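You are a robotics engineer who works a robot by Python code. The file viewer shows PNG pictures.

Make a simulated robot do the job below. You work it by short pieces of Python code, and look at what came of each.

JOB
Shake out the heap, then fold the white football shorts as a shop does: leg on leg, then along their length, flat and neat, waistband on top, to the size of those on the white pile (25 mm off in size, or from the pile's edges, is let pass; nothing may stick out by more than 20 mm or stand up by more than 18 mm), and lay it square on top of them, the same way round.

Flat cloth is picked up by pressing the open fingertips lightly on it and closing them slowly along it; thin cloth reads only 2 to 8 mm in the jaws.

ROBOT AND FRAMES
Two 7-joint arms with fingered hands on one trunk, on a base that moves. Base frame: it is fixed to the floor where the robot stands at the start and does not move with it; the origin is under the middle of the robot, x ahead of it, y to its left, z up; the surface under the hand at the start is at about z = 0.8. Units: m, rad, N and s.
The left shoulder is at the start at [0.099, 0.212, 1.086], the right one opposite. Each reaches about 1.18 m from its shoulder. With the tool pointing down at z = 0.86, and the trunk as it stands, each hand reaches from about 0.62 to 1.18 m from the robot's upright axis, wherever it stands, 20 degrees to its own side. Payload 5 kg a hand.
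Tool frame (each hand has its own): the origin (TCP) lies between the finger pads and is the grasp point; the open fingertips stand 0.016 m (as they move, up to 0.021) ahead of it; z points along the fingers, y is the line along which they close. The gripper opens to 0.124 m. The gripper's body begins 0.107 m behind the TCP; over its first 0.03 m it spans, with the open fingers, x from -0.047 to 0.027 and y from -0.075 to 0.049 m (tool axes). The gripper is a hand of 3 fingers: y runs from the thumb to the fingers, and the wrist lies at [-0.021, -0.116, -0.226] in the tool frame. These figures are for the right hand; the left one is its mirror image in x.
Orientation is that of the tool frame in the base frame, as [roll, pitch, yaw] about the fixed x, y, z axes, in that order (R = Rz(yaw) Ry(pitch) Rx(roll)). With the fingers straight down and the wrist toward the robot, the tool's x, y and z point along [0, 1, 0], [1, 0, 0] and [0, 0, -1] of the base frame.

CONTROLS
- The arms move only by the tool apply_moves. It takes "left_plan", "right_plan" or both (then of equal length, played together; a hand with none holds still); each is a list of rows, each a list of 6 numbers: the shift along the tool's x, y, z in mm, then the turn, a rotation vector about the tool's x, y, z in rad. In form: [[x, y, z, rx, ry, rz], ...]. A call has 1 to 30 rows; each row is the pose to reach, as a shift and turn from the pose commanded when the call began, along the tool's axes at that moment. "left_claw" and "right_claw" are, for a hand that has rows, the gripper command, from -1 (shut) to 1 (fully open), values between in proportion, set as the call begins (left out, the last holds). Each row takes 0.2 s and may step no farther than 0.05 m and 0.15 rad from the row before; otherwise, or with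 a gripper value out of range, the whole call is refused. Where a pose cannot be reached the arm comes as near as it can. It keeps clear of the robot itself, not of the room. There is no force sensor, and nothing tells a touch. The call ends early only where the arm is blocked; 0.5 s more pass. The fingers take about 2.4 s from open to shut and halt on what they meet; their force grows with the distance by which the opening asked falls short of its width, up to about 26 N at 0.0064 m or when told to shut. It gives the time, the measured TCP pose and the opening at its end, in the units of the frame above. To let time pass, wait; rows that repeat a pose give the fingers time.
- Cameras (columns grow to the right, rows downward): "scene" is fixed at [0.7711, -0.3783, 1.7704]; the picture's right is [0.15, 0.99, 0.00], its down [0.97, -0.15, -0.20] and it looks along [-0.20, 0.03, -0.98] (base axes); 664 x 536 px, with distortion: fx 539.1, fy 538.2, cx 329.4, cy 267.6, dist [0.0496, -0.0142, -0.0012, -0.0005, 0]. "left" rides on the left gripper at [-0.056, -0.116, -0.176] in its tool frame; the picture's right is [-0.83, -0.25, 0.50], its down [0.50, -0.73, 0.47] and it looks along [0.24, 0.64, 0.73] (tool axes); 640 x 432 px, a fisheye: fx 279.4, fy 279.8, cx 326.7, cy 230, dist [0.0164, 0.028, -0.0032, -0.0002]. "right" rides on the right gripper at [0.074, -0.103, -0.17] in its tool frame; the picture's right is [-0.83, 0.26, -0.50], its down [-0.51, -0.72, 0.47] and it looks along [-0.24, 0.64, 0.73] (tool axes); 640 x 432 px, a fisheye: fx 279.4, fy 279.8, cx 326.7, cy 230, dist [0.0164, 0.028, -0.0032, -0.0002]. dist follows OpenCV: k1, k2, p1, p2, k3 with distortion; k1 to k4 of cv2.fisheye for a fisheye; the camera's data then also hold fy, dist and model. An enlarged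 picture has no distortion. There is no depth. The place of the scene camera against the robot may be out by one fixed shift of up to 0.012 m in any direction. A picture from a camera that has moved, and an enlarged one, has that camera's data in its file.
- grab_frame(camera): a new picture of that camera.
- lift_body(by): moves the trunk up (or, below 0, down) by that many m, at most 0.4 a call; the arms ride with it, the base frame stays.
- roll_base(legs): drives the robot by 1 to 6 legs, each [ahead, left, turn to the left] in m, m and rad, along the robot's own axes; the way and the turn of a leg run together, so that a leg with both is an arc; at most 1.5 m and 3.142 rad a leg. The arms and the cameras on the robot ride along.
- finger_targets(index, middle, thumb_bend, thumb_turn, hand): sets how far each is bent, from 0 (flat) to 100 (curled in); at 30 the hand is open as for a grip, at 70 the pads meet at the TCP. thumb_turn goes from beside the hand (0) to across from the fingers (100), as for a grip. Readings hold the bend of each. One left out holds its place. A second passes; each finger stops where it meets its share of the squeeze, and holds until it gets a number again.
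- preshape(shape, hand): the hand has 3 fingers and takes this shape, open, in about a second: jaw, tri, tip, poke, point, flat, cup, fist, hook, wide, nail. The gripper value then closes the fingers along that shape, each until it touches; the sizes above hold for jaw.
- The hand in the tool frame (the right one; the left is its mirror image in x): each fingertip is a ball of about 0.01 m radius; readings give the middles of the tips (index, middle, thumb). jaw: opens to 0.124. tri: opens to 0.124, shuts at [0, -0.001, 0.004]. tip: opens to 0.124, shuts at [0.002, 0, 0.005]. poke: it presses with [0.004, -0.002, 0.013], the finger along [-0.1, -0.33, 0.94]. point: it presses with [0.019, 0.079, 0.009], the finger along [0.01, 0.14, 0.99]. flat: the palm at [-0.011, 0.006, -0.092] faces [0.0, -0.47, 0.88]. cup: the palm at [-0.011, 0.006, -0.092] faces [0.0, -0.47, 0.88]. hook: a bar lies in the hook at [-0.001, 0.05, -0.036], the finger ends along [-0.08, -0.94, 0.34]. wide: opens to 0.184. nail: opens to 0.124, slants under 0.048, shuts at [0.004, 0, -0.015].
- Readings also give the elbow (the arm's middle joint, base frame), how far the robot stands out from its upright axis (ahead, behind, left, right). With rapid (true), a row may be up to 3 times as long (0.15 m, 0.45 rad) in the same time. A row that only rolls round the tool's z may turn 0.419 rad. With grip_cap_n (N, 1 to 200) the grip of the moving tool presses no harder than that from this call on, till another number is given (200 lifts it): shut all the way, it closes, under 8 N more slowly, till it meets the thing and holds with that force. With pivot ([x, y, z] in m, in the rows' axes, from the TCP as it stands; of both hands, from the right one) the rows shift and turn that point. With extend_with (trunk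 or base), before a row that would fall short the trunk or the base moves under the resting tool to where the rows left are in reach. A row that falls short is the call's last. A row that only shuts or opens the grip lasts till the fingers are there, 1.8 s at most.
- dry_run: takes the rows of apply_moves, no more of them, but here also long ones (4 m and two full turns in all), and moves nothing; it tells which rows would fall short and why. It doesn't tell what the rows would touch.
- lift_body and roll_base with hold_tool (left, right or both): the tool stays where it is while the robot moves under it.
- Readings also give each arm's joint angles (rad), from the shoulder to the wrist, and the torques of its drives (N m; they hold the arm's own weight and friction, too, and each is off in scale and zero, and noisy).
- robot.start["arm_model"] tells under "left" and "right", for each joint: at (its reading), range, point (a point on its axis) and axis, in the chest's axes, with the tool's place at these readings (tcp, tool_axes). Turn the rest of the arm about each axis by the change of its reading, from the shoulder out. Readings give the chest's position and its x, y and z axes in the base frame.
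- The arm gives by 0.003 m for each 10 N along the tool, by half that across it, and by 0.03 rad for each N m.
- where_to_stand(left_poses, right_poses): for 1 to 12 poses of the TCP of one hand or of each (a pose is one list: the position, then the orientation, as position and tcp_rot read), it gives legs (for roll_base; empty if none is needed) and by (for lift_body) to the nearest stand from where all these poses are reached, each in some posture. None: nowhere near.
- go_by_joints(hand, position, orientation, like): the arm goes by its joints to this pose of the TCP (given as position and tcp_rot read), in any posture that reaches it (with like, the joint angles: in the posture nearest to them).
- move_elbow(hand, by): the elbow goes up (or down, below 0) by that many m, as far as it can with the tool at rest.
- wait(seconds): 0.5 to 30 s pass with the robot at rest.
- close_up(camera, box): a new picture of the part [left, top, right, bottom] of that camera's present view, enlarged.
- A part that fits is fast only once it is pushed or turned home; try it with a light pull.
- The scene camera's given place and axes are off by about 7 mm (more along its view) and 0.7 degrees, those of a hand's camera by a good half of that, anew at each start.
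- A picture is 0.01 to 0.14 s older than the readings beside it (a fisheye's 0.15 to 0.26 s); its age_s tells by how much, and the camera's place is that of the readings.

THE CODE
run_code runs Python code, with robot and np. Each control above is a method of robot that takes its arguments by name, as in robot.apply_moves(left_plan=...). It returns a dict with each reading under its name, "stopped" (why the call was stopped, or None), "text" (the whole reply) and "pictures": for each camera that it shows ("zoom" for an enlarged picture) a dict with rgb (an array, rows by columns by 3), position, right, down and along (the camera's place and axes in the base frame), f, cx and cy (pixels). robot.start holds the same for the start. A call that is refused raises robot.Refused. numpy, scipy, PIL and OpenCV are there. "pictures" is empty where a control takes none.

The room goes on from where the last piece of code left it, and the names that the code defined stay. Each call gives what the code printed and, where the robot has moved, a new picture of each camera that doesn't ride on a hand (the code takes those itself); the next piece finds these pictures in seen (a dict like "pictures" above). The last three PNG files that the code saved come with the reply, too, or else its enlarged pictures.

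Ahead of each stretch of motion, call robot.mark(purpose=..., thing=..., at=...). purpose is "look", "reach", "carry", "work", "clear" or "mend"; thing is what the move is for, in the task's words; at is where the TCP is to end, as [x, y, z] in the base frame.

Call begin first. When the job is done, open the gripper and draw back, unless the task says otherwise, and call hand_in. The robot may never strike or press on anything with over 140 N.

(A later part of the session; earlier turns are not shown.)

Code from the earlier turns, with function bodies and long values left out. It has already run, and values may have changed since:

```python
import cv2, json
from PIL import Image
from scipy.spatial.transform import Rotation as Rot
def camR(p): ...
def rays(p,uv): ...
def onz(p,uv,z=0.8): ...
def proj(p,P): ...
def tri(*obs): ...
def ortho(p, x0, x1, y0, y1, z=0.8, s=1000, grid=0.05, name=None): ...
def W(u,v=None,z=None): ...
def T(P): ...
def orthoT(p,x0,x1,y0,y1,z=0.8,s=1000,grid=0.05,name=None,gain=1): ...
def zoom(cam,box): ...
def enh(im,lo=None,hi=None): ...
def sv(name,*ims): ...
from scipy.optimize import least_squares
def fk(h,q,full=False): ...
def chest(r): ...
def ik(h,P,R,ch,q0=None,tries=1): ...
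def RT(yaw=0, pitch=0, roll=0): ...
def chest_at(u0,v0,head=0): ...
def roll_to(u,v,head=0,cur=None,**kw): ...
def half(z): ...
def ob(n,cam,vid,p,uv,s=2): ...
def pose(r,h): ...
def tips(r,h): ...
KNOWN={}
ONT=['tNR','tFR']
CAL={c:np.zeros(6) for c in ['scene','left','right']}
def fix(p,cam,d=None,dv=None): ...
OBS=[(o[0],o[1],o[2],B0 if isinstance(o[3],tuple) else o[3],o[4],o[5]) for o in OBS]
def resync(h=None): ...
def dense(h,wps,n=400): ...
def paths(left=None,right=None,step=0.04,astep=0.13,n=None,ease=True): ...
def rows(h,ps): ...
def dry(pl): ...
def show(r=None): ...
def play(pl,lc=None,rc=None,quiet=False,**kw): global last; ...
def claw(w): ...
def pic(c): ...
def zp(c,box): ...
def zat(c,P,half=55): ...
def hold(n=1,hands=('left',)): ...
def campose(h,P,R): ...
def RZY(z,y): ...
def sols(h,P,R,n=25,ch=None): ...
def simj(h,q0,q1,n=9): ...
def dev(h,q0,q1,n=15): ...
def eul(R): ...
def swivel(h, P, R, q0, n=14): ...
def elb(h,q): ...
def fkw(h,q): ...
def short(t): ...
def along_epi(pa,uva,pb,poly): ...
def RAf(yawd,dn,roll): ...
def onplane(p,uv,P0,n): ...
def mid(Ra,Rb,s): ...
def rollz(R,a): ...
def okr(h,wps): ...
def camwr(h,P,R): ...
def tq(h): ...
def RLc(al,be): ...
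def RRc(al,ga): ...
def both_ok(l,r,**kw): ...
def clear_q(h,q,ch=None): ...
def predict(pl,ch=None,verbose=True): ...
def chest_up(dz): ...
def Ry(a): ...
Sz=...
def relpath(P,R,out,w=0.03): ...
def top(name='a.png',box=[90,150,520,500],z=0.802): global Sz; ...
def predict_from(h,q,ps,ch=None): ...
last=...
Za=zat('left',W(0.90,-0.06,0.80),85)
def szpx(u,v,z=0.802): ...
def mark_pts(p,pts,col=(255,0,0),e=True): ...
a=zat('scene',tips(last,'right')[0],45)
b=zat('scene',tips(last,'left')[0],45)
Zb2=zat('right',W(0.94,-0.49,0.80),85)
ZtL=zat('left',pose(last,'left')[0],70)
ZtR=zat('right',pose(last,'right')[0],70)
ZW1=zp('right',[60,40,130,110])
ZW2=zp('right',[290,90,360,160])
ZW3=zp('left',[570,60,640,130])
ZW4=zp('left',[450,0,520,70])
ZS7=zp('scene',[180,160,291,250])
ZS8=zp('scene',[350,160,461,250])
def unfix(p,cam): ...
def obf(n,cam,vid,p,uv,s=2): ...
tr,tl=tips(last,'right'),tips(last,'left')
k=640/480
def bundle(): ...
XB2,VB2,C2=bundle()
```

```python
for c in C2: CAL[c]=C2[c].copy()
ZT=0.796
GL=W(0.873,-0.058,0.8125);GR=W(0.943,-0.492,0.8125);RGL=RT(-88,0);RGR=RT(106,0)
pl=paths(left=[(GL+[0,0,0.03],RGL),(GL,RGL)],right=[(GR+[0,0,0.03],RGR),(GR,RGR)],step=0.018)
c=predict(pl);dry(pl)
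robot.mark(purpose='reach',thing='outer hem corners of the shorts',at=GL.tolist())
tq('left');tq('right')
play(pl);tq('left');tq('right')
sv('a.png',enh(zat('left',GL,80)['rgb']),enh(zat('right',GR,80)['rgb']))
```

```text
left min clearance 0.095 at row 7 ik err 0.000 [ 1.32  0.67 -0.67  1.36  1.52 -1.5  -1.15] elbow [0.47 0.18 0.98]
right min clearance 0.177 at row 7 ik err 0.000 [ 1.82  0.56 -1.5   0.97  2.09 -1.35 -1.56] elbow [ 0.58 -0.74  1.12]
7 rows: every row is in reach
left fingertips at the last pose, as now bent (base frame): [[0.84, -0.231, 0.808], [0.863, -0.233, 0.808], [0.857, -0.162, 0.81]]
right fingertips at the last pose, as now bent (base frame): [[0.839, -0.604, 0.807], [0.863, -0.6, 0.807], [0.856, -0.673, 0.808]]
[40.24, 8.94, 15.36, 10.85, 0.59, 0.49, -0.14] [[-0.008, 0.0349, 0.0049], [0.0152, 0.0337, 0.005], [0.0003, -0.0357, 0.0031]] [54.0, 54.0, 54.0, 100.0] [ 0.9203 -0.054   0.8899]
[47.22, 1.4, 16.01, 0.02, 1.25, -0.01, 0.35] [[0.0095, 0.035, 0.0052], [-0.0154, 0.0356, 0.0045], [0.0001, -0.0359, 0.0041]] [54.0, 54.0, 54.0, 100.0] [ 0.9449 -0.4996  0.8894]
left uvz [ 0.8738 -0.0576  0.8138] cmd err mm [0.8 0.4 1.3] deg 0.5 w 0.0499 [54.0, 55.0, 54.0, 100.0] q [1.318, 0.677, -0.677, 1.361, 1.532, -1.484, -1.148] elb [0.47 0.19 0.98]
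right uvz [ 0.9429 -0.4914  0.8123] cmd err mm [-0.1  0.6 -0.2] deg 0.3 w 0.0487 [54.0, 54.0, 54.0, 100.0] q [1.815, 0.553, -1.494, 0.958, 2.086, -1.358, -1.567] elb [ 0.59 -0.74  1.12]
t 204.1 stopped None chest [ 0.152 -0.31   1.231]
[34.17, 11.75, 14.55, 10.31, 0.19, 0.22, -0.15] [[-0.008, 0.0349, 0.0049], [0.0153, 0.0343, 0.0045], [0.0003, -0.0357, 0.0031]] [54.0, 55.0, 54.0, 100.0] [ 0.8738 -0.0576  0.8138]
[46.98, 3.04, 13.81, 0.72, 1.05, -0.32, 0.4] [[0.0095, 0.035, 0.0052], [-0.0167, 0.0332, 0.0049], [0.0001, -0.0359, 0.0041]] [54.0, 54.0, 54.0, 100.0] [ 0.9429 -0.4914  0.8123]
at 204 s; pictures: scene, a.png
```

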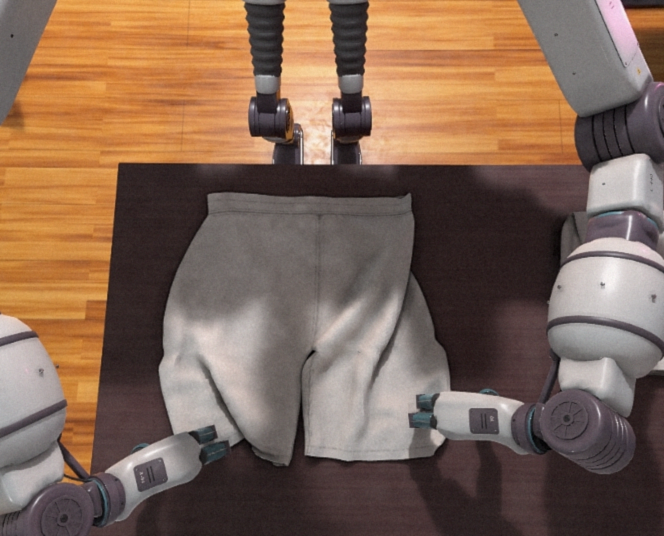

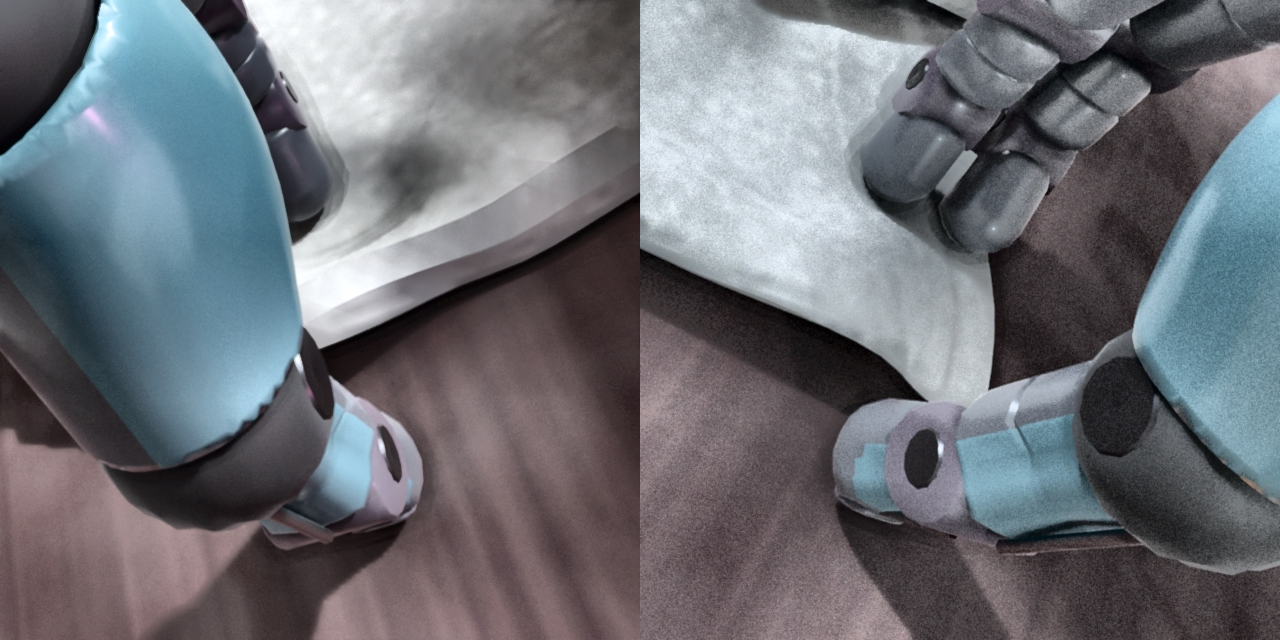

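```python
gl=GL-[0,0,0.001];gr=GR-[0,0,0.003]
play({'left':[(gl,RGL)]*7,'right':[(gr,RGR)]*7},lc=-1,rc=-1);tq('left');tq('right')
sv('a.png',enh(zat('left',GL,80)['rgb']),enh(zat('right',GR,80)['rgb']))
```

```text
left uvz [ 0.8731 -0.0586  0.8144] cmd err mm [ 0.1 -0.6  2.9] deg 0.3 w 0.0105 [66.0, 67.0, 66.0, 100.0] q [1.321, 0.674, -0.679, 1.36, 1.531, -1.489, -1.145] elb [0.47 0.18 0.98]
right uvz [ 0.9422 -0.4907  0.8116] cmd err mm [-0.8  1.3  2.1] deg 0.3 w 0.0 [68.0, 70.0, 69.0, 100.0] q [1.813, 0.552, -1.491, 0.958, 2.084, -1.356, -1.567] elb [ 0.58 -0.74  1.12]
t 206.0 stopped None chest [ 0.151 -0.31   1.231]
[33.7, 13.12, 13.78, 9.07, -0.54, 0.02, -0.12] [[-0.0076, 0.0145, 0.0052], [0.0149, 0.0153, 0.0048], [0.0002, -0.0179, 0.0038]] [66.0, 67.0, 66.0, 100.0] [ 0.8731 -0.0586  0.8144]
[44.42, 3.88, 11.4, -0.16, 0.25, -0.31, 0.27] [[0.0085, 0.0074, 0.0056], [-0.016, 0.0095, 0.0044], [0.0008, -0.0142, 0.0036]] [68.0, 70.0, 69.0, 100.0] [ 0.9422 -0.4907  0.8116]
at 207 s; pictures: scene, a.png
```

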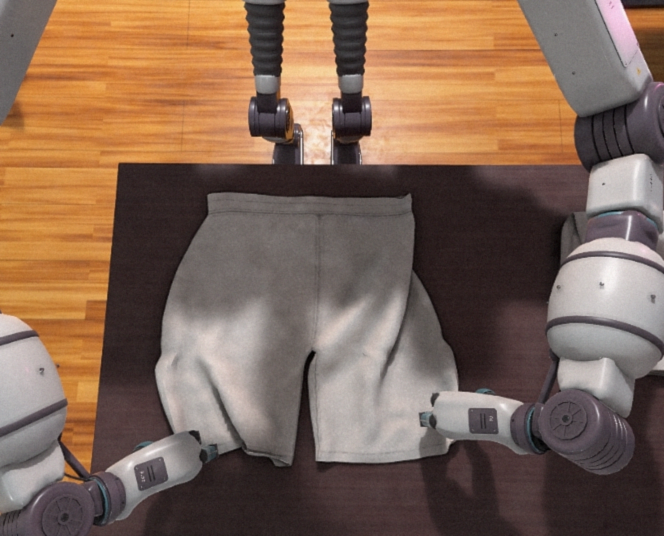

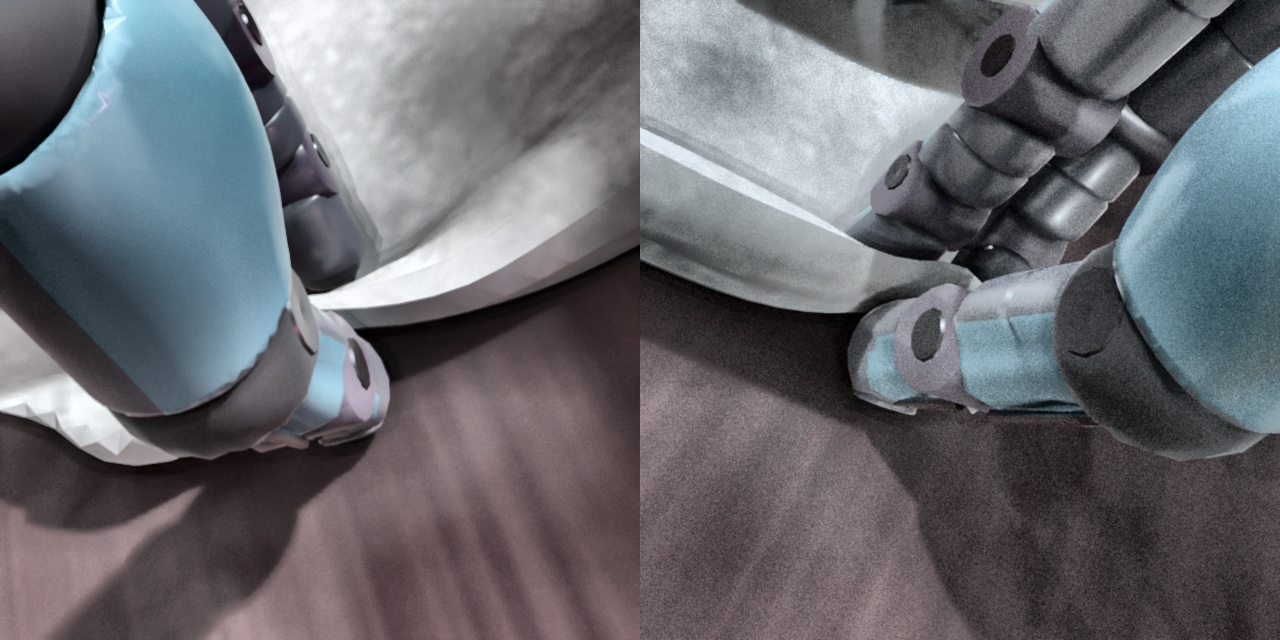

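```python
wl=[(W(0.874,-0.05,0.86),RGL),(W(0.88,-0.02,0.89),RT(-85,0))]
wr=[(W(0.943,-0.51,0.855),RT(103,0)),(W(0.945,-0.562,0.875),RT(90,0))]
pl=paths(left=wl,right=wr,step=0.018);c=predict(pl);dry(pl)
robot.mark(purpose='work',thing='legs of the shorts (spread flat)',at=wl[-1][0].tolist())
play(pl);tq('left');tq('right')
top();sv('b.png',pic('left')['rgb'],pic('right')['rgb'])
```

```text
left min clearance 0.100 at row 1 ik err 0.000 [ 1.39  0.72 -0.64  1.37  1.57 -1.57 -1.08] elbow [0.47 0.2  1.01]
right min clearance 0.187 at row 1 ik err 0.000 [ 1.87  0.72 -1.48  1.11  2.08 -1.26 -1.32] elbow [ 0.55 -0.81  1.15]
8 rows: every row is in reach
left fingertips at the last pose, as now bent (base frame): [[0.856, -0.166, 0.884], [0.88, -0.17, 0.886], [0.867, -0.149, 0.886]]
right fingertips at the last pose, as now bent (base frame): [[0.833, -0.701, 0.869], [0.858, -0.705, 0.87], [0.841, -0.718, 0.87]]
left uvz [ 0.8802 -0.0195  0.8898] cmd err mm [ 0.2  0.5 -0.2] deg 0.1 w 0.0 [69.0, 71.0, 70.0, 100.0] q [1.391, 0.726, -0.637, 1.379, 1.566, -1.564, -1.079] elb [0.47 0.21 1.01]
right uvz [ 0.9451 -0.5622  0.8751] cmd err mm [ 0.1 -0.2  0.1] deg 0.2 w 0.0 [69.0, 71.0, 70.0, 100.0] q [1.873, 0.726, -1.482, 1.107, 2.086, -1.262, -1.321] elb [ 0.55 -0.81  1.15]
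t 209.9 stopped None chest [ 0.152 -0.309  1.231]
[37.9, 11.62, 16.33, 10.02, 0.48, 0.51, -0.15] [[-0.0085, 0.0054, 0.0065], [0.0153, 0.0068, 0.0038], [0.0029, -0.011, 0.0035]] [69.0, 71.0, 70.0, 100.0] [ 0.8802 -0.0195  0.8898]
[46.39, 3.14, 16.63, -0.08, 1.21, 0.03, 0.39] [[0.0098, 0.0035, 0.0051], [-0.0152, 0.0057, 0.0041], [-0.001, -0.0118, 0.004]] [69.0, 71.0, 70.0, 100.0] [ 0.9451 -0.5622  0.8751]
at 210 s; pictures: scene, a.png, b.png
```

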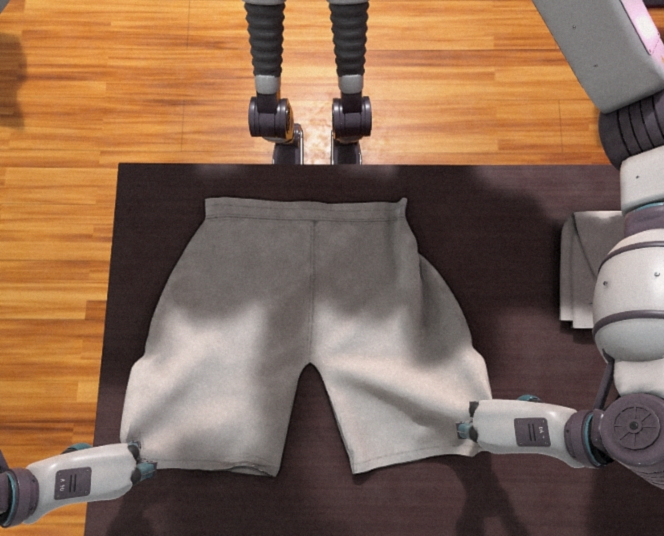

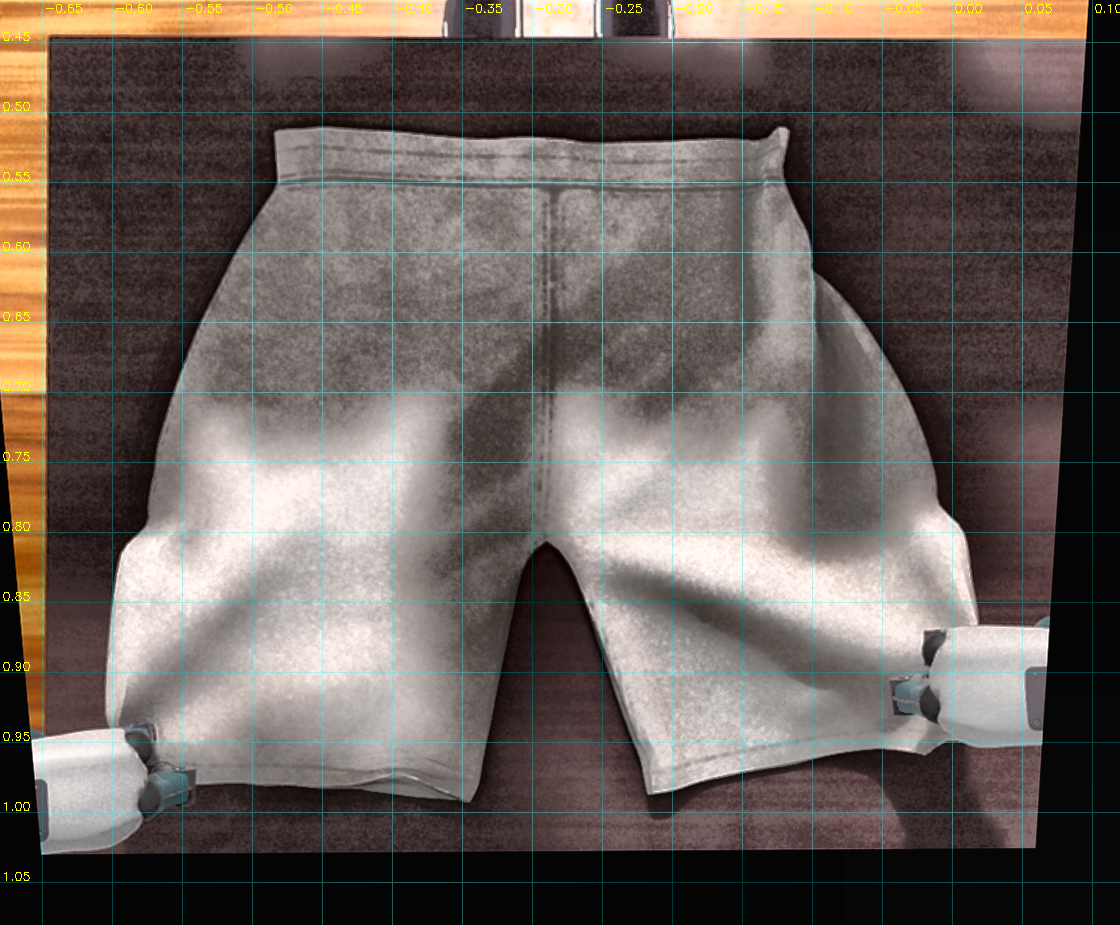

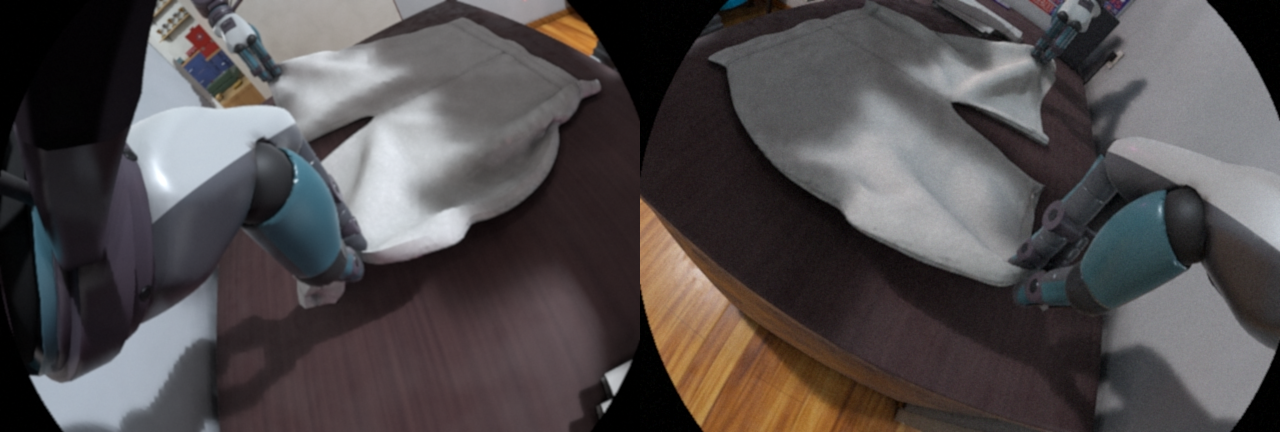

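```python
a=zp('left',[270,240,380,330]);b=zp('left',[490,55,620,185]);c=zp('right',[380,0,500,120]);d=zp('scene',[370,180,494,300])
sv('a.png',enh(a['rgb']),enh(b['rgb']));sv('b.png',enh(c['rgb']),enh(d['rgb']))
```

```text
at 210 s; pictures: a.png, b.png
```

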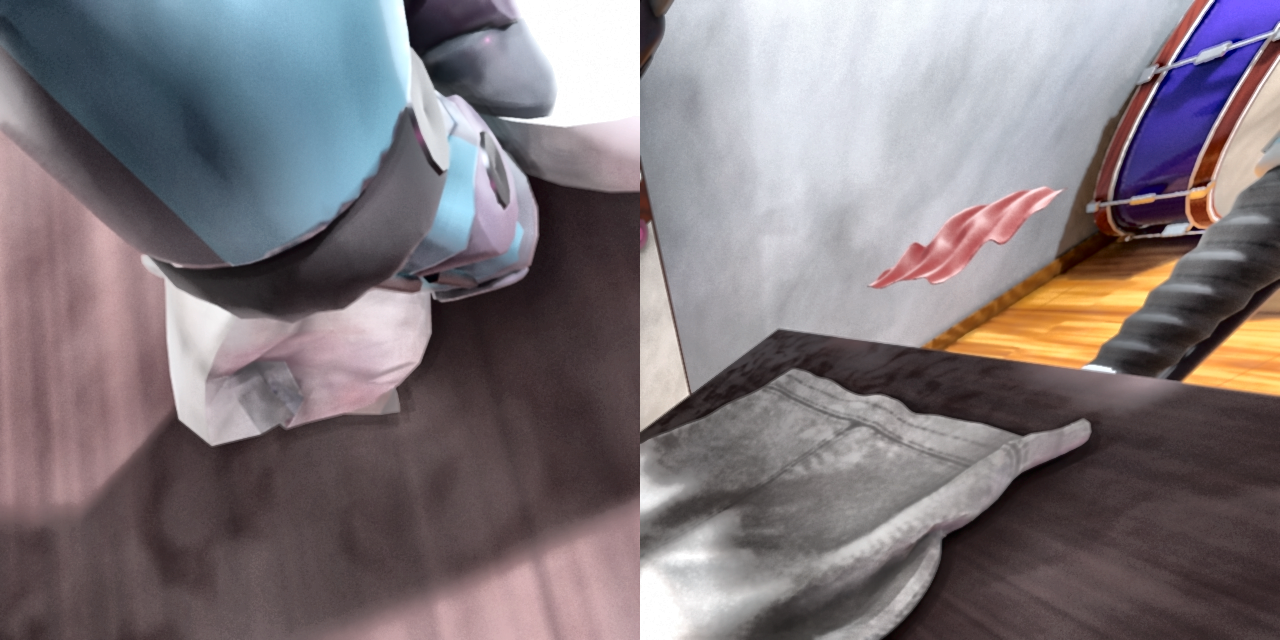

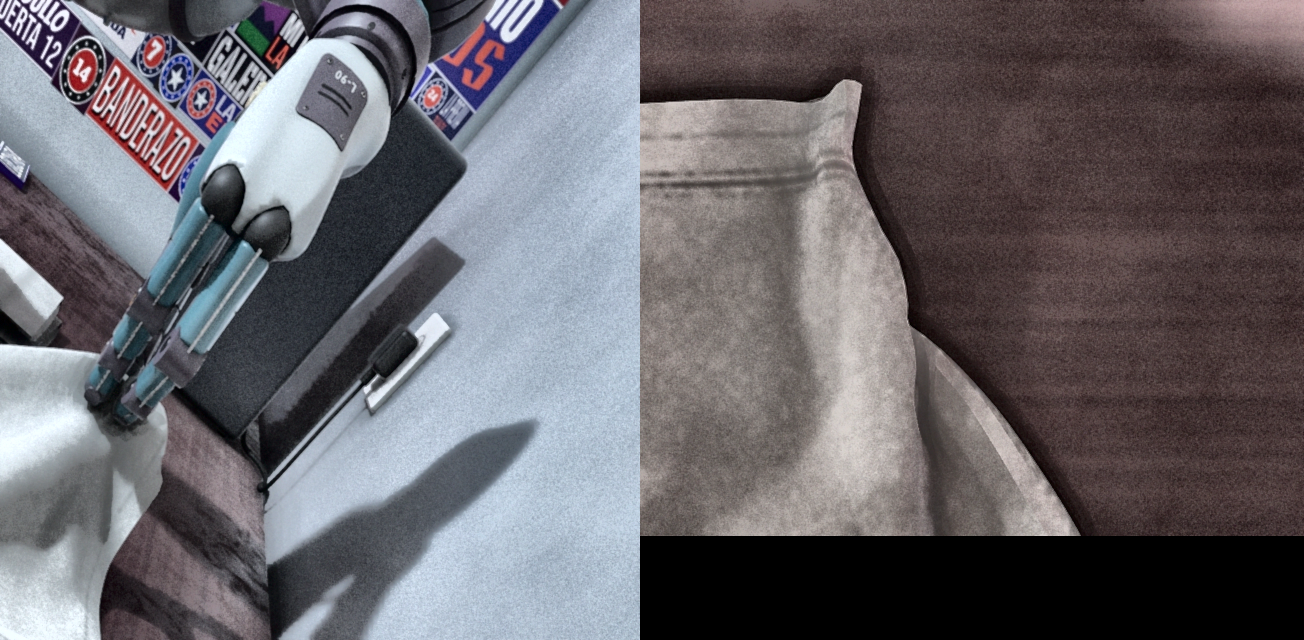

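```python
def avg(cam,box,n=4):
    zs=[zp(cam,box) for _ in range(n)];z=dict(zs[0]);z['rgb']=np.mean([q['rgb'] for q in zs],0).astype(np.uint8);return z
a=avg('left',[290,262,350,322]);b=avg('right',[385,60,445,120]);c=avg('scene',[440,420,520,485])
sv('a.png',enh(a['rgb']),a['rgb']);sv('b.png',enh(b['rgb']),enh(c['rgb']))
```

```text
at 210 s; pictures: a.png, b.png
```

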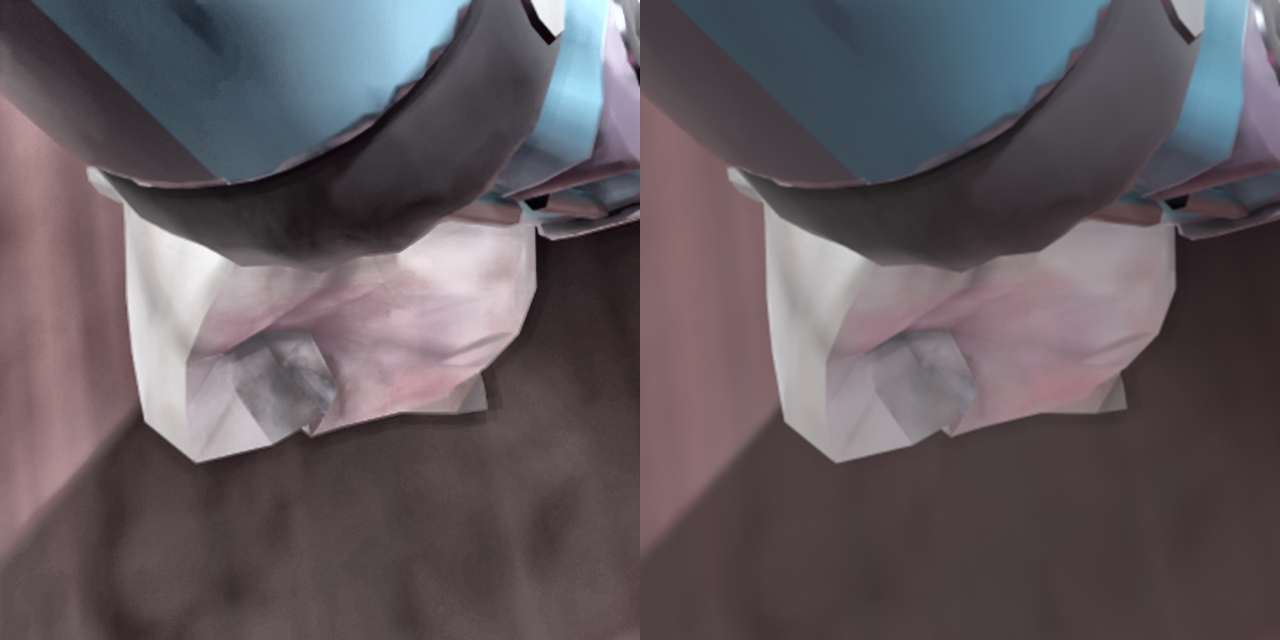

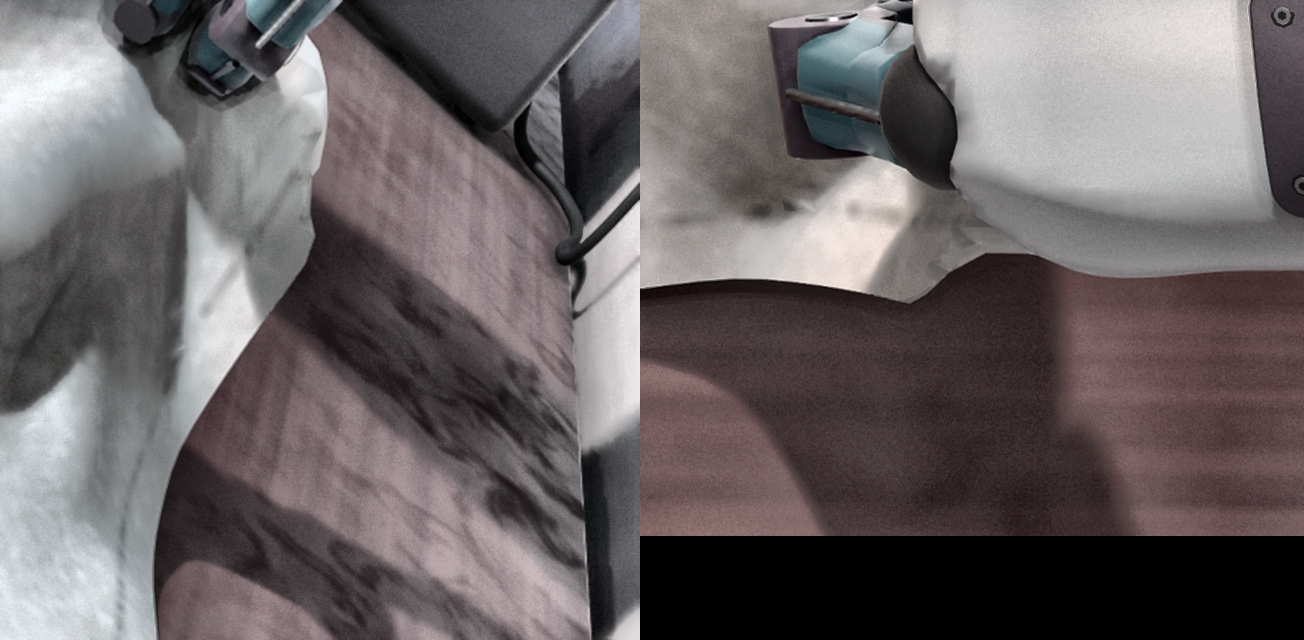

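```python
Rr=RT(88,0);Pd=W(0.947,-0.579,0.823)
pl=paths(right=[(W(0.946,-0.573,0.85),Rr),(Pd,Rr)],step=0.015);predict(pl)
robot.mark(purpose='work',thing='right leg of the shorts (lay flat)',at=Pd.tolist())
play(pl,quiet=True)
y=Rr[:,1]
r=[(Pd-y*0.005,Rr),(Pd-y*0.011,Rr),(Pd-y*0.017,Rr),(Pd-y*0.022+[0,0,0.003],Rr),(Pd-y*0.025+[0,0,0.018],Rr),(Pd-y*0.025+[0,0,0.05],Rr),(Pd-y*0.02+W(-0.02,0,0.085),Rr)]
robot.mark(purpose='clear',thing='right leg of the shorts',at=r[-1][0].tolist())
play({'right':r},rc=claw(0.05))
top();sv('b.png',pic('right')['rgb'],enh(zp('right',[100,40,420,360])['rgb']))
```

```text
right min clearance 0.192 at row 5 ik err 0.000 [ 1.81  0.72 -1.49  1.06  2.08 -1.21 -1.37] elbow [ 0.54 -0.81  1.13]
left uvz [ 0.8809 -0.0196  0.8899] cmd err mm [ 0.9  0.4 -0.1] deg 0.1 w 0.0 [69.0, 71.0, 70.0, 100.0] q [1.393, 0.726, -0.635, 1.381, 1.566, -1.567, -1.075] elb [0.47 0.21 1.01]
right uvz [ 0.9272 -0.5984  0.9068] cmd err mm [ 0.9  0.5 -1.2] deg 0.2 w 0.0505 [54.0, 54.0, 54.0, 100.0] q [1.915, 0.819, -1.494, 1.192, 2.103, -1.269, -1.279] elb [ 0.52 -0.84  1.17]
t 213.3 stopped None chest [ 0.153 -0.309  1.23 ]
at 214 s; pictures: scene, a.png, b.png
```

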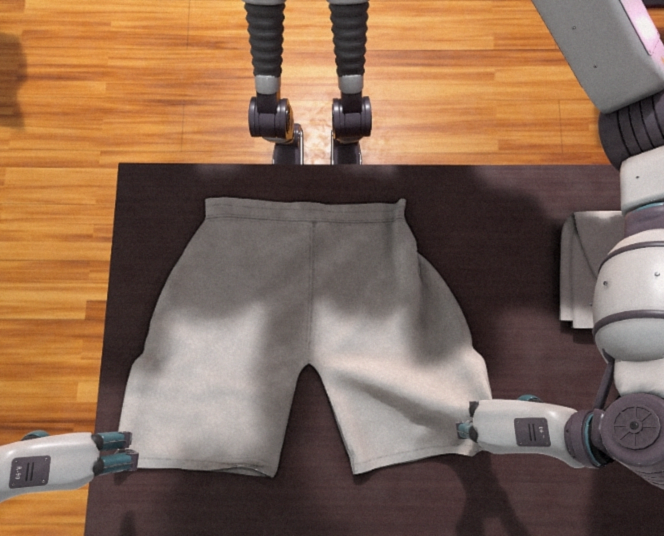

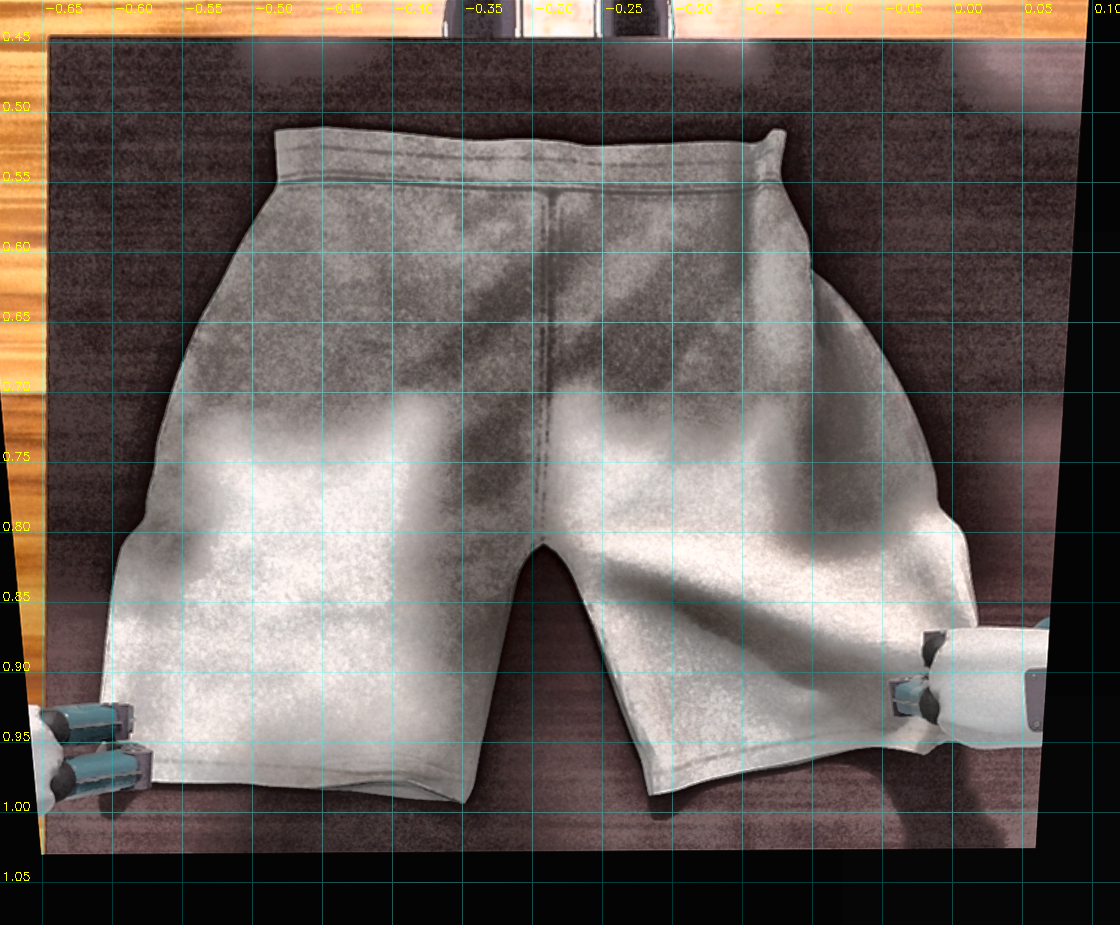

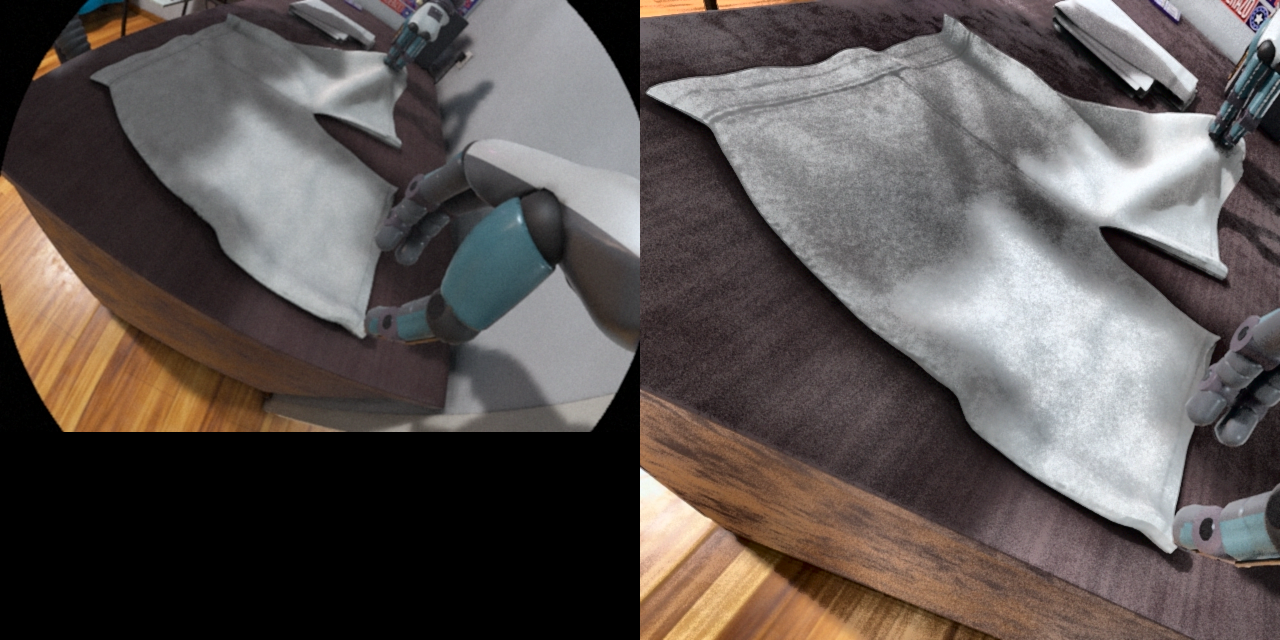

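```python
pl=paths(right=[(W(0.72,-0.40,0.93),RT(85,0)),(W(0.545,-0.14,0.88),RT(85,0))],step=0.045);c=predict(pl);dry(pl)
if min(c.values())>0.05:
    robot.mark(purpose='reach',thing='left waistband corner of the shorts',at=pl['right'][-1][0].tolist())
    play(pl)
    Zb=zat('right',W(0.55,-0.135,0.805),85);sv('a.png',enh(Zb['rgb']),pic('right')['rgb'])
    sv('b.png',enh(orthoT(Zb,0.47,0.67,-0.22,-0.04,z=0.81,s=3000,grid=0.02)),enh(orthoT(Sz,0.47,0.67,-0.22,-0.04,z=0.81,s=3000,grid=0.02)))
```

```text
right min clearance 0.236 at row 16 ik err 0.000 [ 1.88  0.45 -1.66  2.21  1.11 -0.92  0.36] elbow [ 0.61 -0.7   1.13]
16 rows: every row is in reach
right fingertips at the last pose, as now bent (base frame): [[0.516, -0.19, 0.875], [0.539, -0.197, 0.875], [0.506, -0.261, 0.876]]
left uvz [ 0.88   -0.0195  0.89  ] cmd err mm [-0.   0.5  0. ] deg 0.1 w 0.0 [69.0, 71.0, 70.0, 100.0] q [1.393, 0.726, -0.635, 1.381, 1.566, -1.566, -1.075] elb [0.47 0.21 1.01]
right uvz [ 0.5445 -0.1399  0.8811] cmd err mm [-0.5  0.1  1.1] deg 0.3 w 0.0505 [54.0, 54.0, 54.0, 100.0] q [1.908, 0.45, -1.689, 2.204, 1.117, -0.897, 0.38] elb [ 0.61 -0.69  1.14]
t 217.3 stopped None chest [ 0.152 -0.309  1.23 ]
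at 217 s; pictures: scene, a.png, b.png
```

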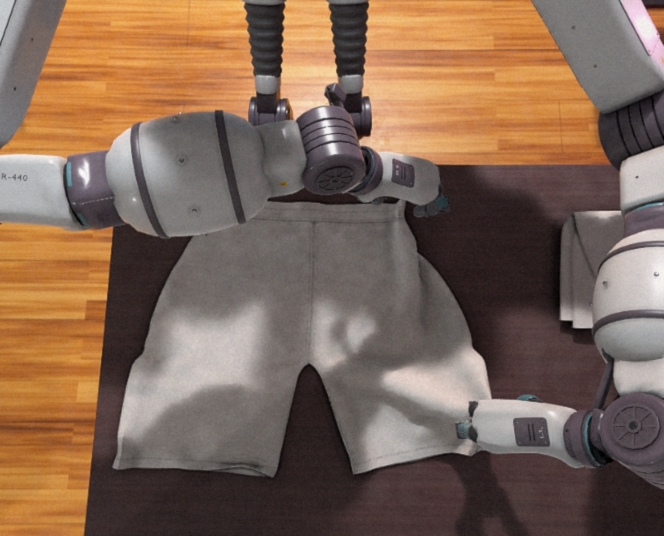

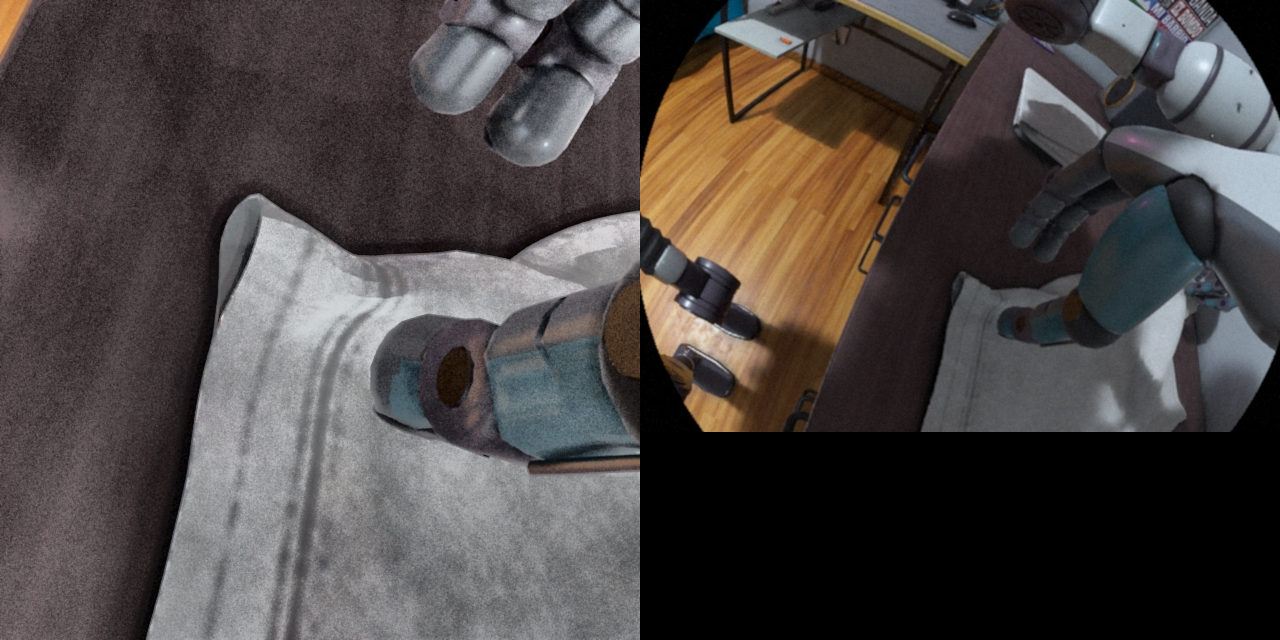

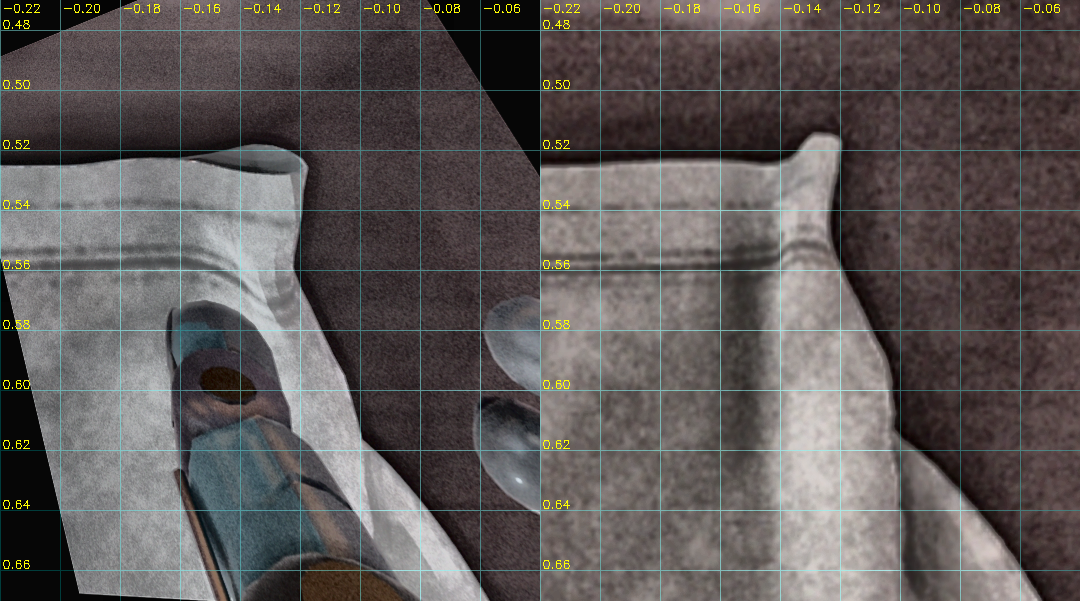

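```python
GR=W(0.547,-0.136,0.8125);RGR=RT(88,0)
robot.mark(purpose='reach',thing='left waistband corner of the shorts',at=GR.tolist())
pl=paths(right=[(GR+[0,0,0.03],RGR),(GR,RGR)],step=0.018)
tq('right');play(pl);tq('right')
sv('a.png',enh(zat('right',GR,80)['rgb']))
```

```text
[34.43, -0.49, 16.99, 2.37, -0.13, 1.15, 0.33] [[0.0077, 0.0351, 0.0049], [-0.0159, 0.0348, 0.0046], [0.0001, -0.0359, 0.0042]] [54.0, 54.0, 54.0, 100.0] [ 0.5445 -0.1399  0.8811]
left uvz [ 0.8798 -0.02    0.8903] cmd err mm [-0.2 -0.   0.3] deg 0.1 w 0.0 [69.0, 71.0, 70.0, 100.0] q [1.391, 0.726, -0.635, 1.381, 1.566, -1.566, -1.077] elb [0.47 0.21 1.01]
right uvz [ 0.5459 -0.1356  0.8154] cmd err mm [-1.1  0.4  2.9] deg 0.3 w 0.0512 [54.0, 54.0, 54.0, 100.0] q [1.829, 0.433, -1.759, 2.129, 1.063, -0.822, 0.279] elb [ 0.61 -0.69  1.11]
t 219.1 stopped None chest [ 0.152 -0.309  1.231]
[33.35, -0.66, 13.8, 2.9, -0.12, 0.8, 0.34] [[0.0077, 0.0351, 0.0049], [-0.0159, 0.0348, 0.0046], [0.0001, -0.0359, 0.0042]] [54.0, 54.0, 54.0, 100.0] [ 0.5459 -0.1356  0.8154]
at 219 s; pictures: scene, a.png
```

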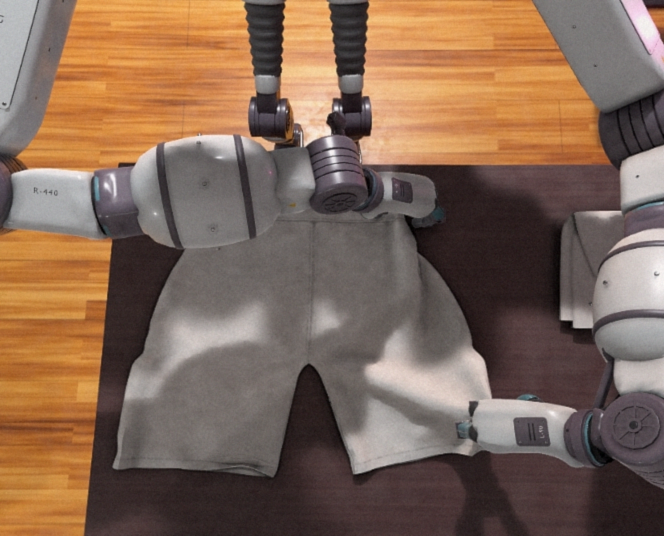

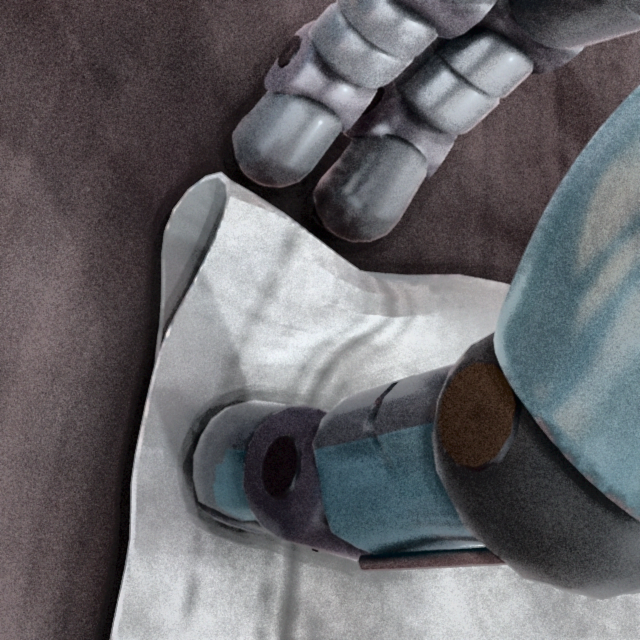

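```python
play({'right':[(GR,RGR)]*7},rc=-1);tq('right')
sv('a.png',enh(zat('right',GR,80)['rgb']))
def arc(P0,P1,h,n=7,p=1.0):
    P0,P1=np.array(P0,float),np.array(P1,float);out=[]
    for i in range(1,n+1):
        a=np.pi*i/n;s=(1-np.cos(a))/2;q=P0*(1-s)+P1*s;q[2]+=h*np.sin(a)**p;out.append(q)
    return out
# left starts already raised: circle about the fold line v=-0.29
aL=[(0.882,-0.29+r*np.cos(a),0.80+r*np.sin(a)) for a,r in zip(np.radians([30,50,70,90,110,130,150,165]),[0.277,0.275,0.273,0.272,0.272,0.272,0.272,0.272])]
aR=[(0.545,-0.29+r*np.cos(a),0.805+r*np.sin(a)) for a,r in zip(np.radians([22,45,68,90,110,130,148,160]),[0.160,0.160,0.158,0.156,0.156,0.156,0.156,0.156])]
oL=[RT(-86,p) for p in (8,12,10,5,0,-5,-10,-12)];oR=[RT(88,p) for p in (0,0,3,8,13,18,22,24)]
pl=paths(left=[(W(p),R) for p,R in zip(aL,oL)],right=[(W(p),R) for p,R in zip(aR,oR)],step=0.03)
c=predict(pl);dry(pl)
print([round(float(np.linalg.norm(a[0]-b[0])),3) for a,b in zip(pl['left'],pl['right'])])
```

```text
left uvz [ 0.8799 -0.02    0.8907] cmd err mm [-0.1 -0.   0.7] deg 0.1 w 0.0 [69.0, 71.0, 70.0, 100.0] q [1.391, 0.726, -0.635, 1.381, 1.566, -1.566, -1.077] elb [0.47 0.21 1.01]
right uvz [ 0.5461 -0.136   0.8147] cmd err mm [-0.9  0.   2.2] deg 0.3 w 0.005 [71.0, 72.0, 62.0, 100.0] q [1.827, 0.435, -1.759, 2.129, 1.061, -0.819, 0.276] elb [ 0.61 -0.69  1.11]
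t 221.6 stopped None chest [ 0.152 -0.31   1.231]
[32.96, -1.16, 14.46, 3.03, -0.02, 1.1, 0.37] [[0.0085, -0.0005, 0.0038], [-0.0157, 0.0024, 0.004], [-0.0006, -0.0198, 0.0035]] [71.0, 72.0, 62.0, 100.0] [ 0.5461 -0.136   0.8147]
left min clearance 0.122 at row 3 ik err 0.000 [ 1.67 -0.05 -1.09  1.04  1.2  -1.39 -0.57] elbow [ 0.61 -0.15  1.05]
right min clearance 0.156 at row 29 ik err 0.000 [ 1.58  1.32 -1.56  2.27  2.19 -0.54 -1.23] elbow [ 0.31 -0.98  1.15]
29 rows: every row is in reach
left fingertips at the last pose, as now bent (base frame): [[0.773, -0.691, 0.863], [0.797, -0.695, 0.865], [0.785, -0.676, 0.87]]
right fingertips at the last pose, as now bent (base frame): [[0.459, -0.516, 0.855], [0.483, -0.521, 0.855], [0.464, -0.534, 0.848]]
[0.36, 0.358, 0.357, 0.356, 0.356, 0.356, 0.355, 0.355, 0.355, 0.355, 0.355, 0.355, 0.355, 0.355, 0.355, 0.355, 0.355, 0.355, 0.355, 0.355, 0.355, 0.355, 0.355, 0.356, 0.356, 0.356, 0.356, 0.356, 0.357]
at 222 s; pictures: scene, a.png
```

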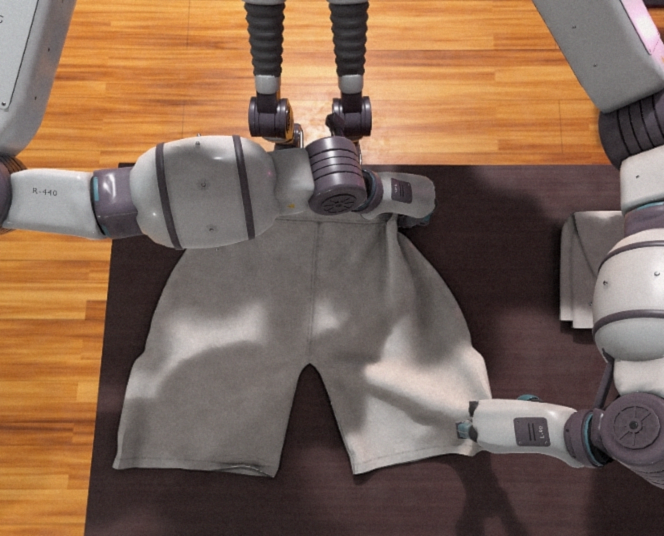

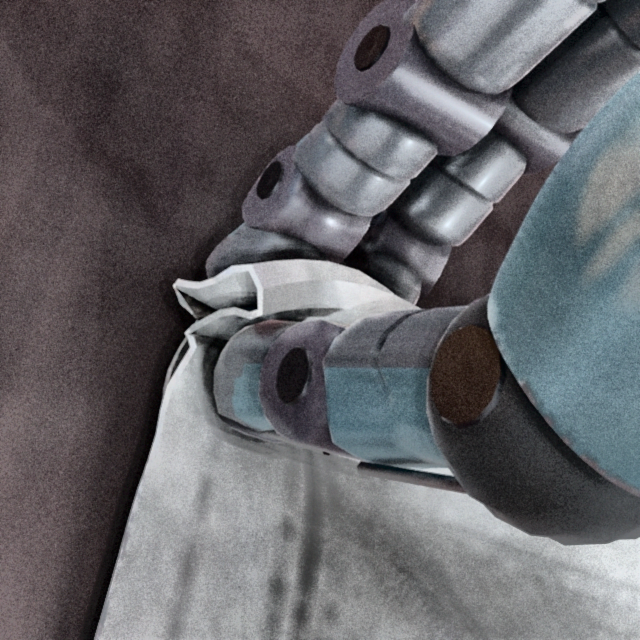

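```python
aR=[(0.545,-0.288+r*np.cos(a),0.805+r*np.sin(a)) for a,r in zip(np.radians([22,45,68,90,110,130,148,160]),[0.153,0.153,0.152,0.150,0.148,0.146,0.144,0.142])]
pl=paths(left=[(W(p),R) for p,R in zip(aL,oL)],right=[(W(p),R) for p,R in zip(aR,oR)],step=0.03)
c=predict(pl);dry(pl)
k=int(np.argmin([abs(T(p)[1]+0.35) for p,_ in pl['left']]))+1;print(k)
robot.mark(purpose='work',thing='white football shorts (fold leg on leg)',at=pl['left'][-1][0].tolist())
play({h:pl[h][:k] for h in pl});rest={h:pl[h][k:] for h in pl};tq('left');tq('right')
sv('a.png',pic('left')['rgb'],pic('right')['rgb'])
```

```text
left min clearance 0.122 at row 3 ik err 0.000 [ 1.67 -0.05 -1.09  1.04  1.2  -1.39 -0.57] elbow [ 0.61 -0.15  1.05]
right min clearance 0.152 at row 29 ik err 0.000 [ 1.58  1.29 -1.58  2.28  2.14 -0.51 -1.18] elbow [ 0.32 -0.97  1.14]
29 rows: every row is in reach
left fingertips at the last pose, as now bent (base frame): [[0.773, -0.691, 0.863], [0.797, -0.695, 0.865], [0.785, -0.676, 0.87]]
right fingertips at the last pose, as now bent (base frame): [[0.461, -0.501, 0.85], [0.486, -0.506, 0.851], [0.467, -0.519, 0.843]]
16
left uvz [ 0.882  -0.3403  1.067 ] cmd err mm [-0.  -1.2  0.5] deg 0.3 w 0.0 [69.0, 71.0, 70.0, 100.0] q [1.689, 0.347, -0.791, 1.445, 1.482, -1.552, -0.585] elb [0.6  0.04 1.07]
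right uvz [ 0.5451 -0.3162  0.9514] cmd err mm [ 0.1 -1.1  0.1] deg 0.4 w 0.0 [71.0, 72.0, 65.0, 100.0] q [1.944, 0.997, -1.625, 2.403, 1.546, -0.696, -0.185] elb [ 0.46 -0.9   1.18]
t 226.5 stopped None chest [ 0.152 -0.309  1.231]
[44.56, -0.6, 16.11, 9.02, 0.15, 1.19, -0.09] [[-0.0085, 0.0054, 0.0065], [0.0155, 0.0063, 0.0047], [0.0029, -0.011, 0.0035]] [69.0, 71.0, 70.0, 100.0] [ 0.882  -0.3403  1.067 ]
[27.48, 0.29, 14.51, 1.18, 0.37, 1.26, 0.46] [[0.0093, 0.0, 0.0036], [-0.0153, -0.0019, 0.0028], [-0.0002, -0.0179, 0.0026]] [71.0, 72.0, 65.0, 100.0] [ 0.5451 -0.3162  0.9514]
at 227 s; pictures: scene, a.png
```

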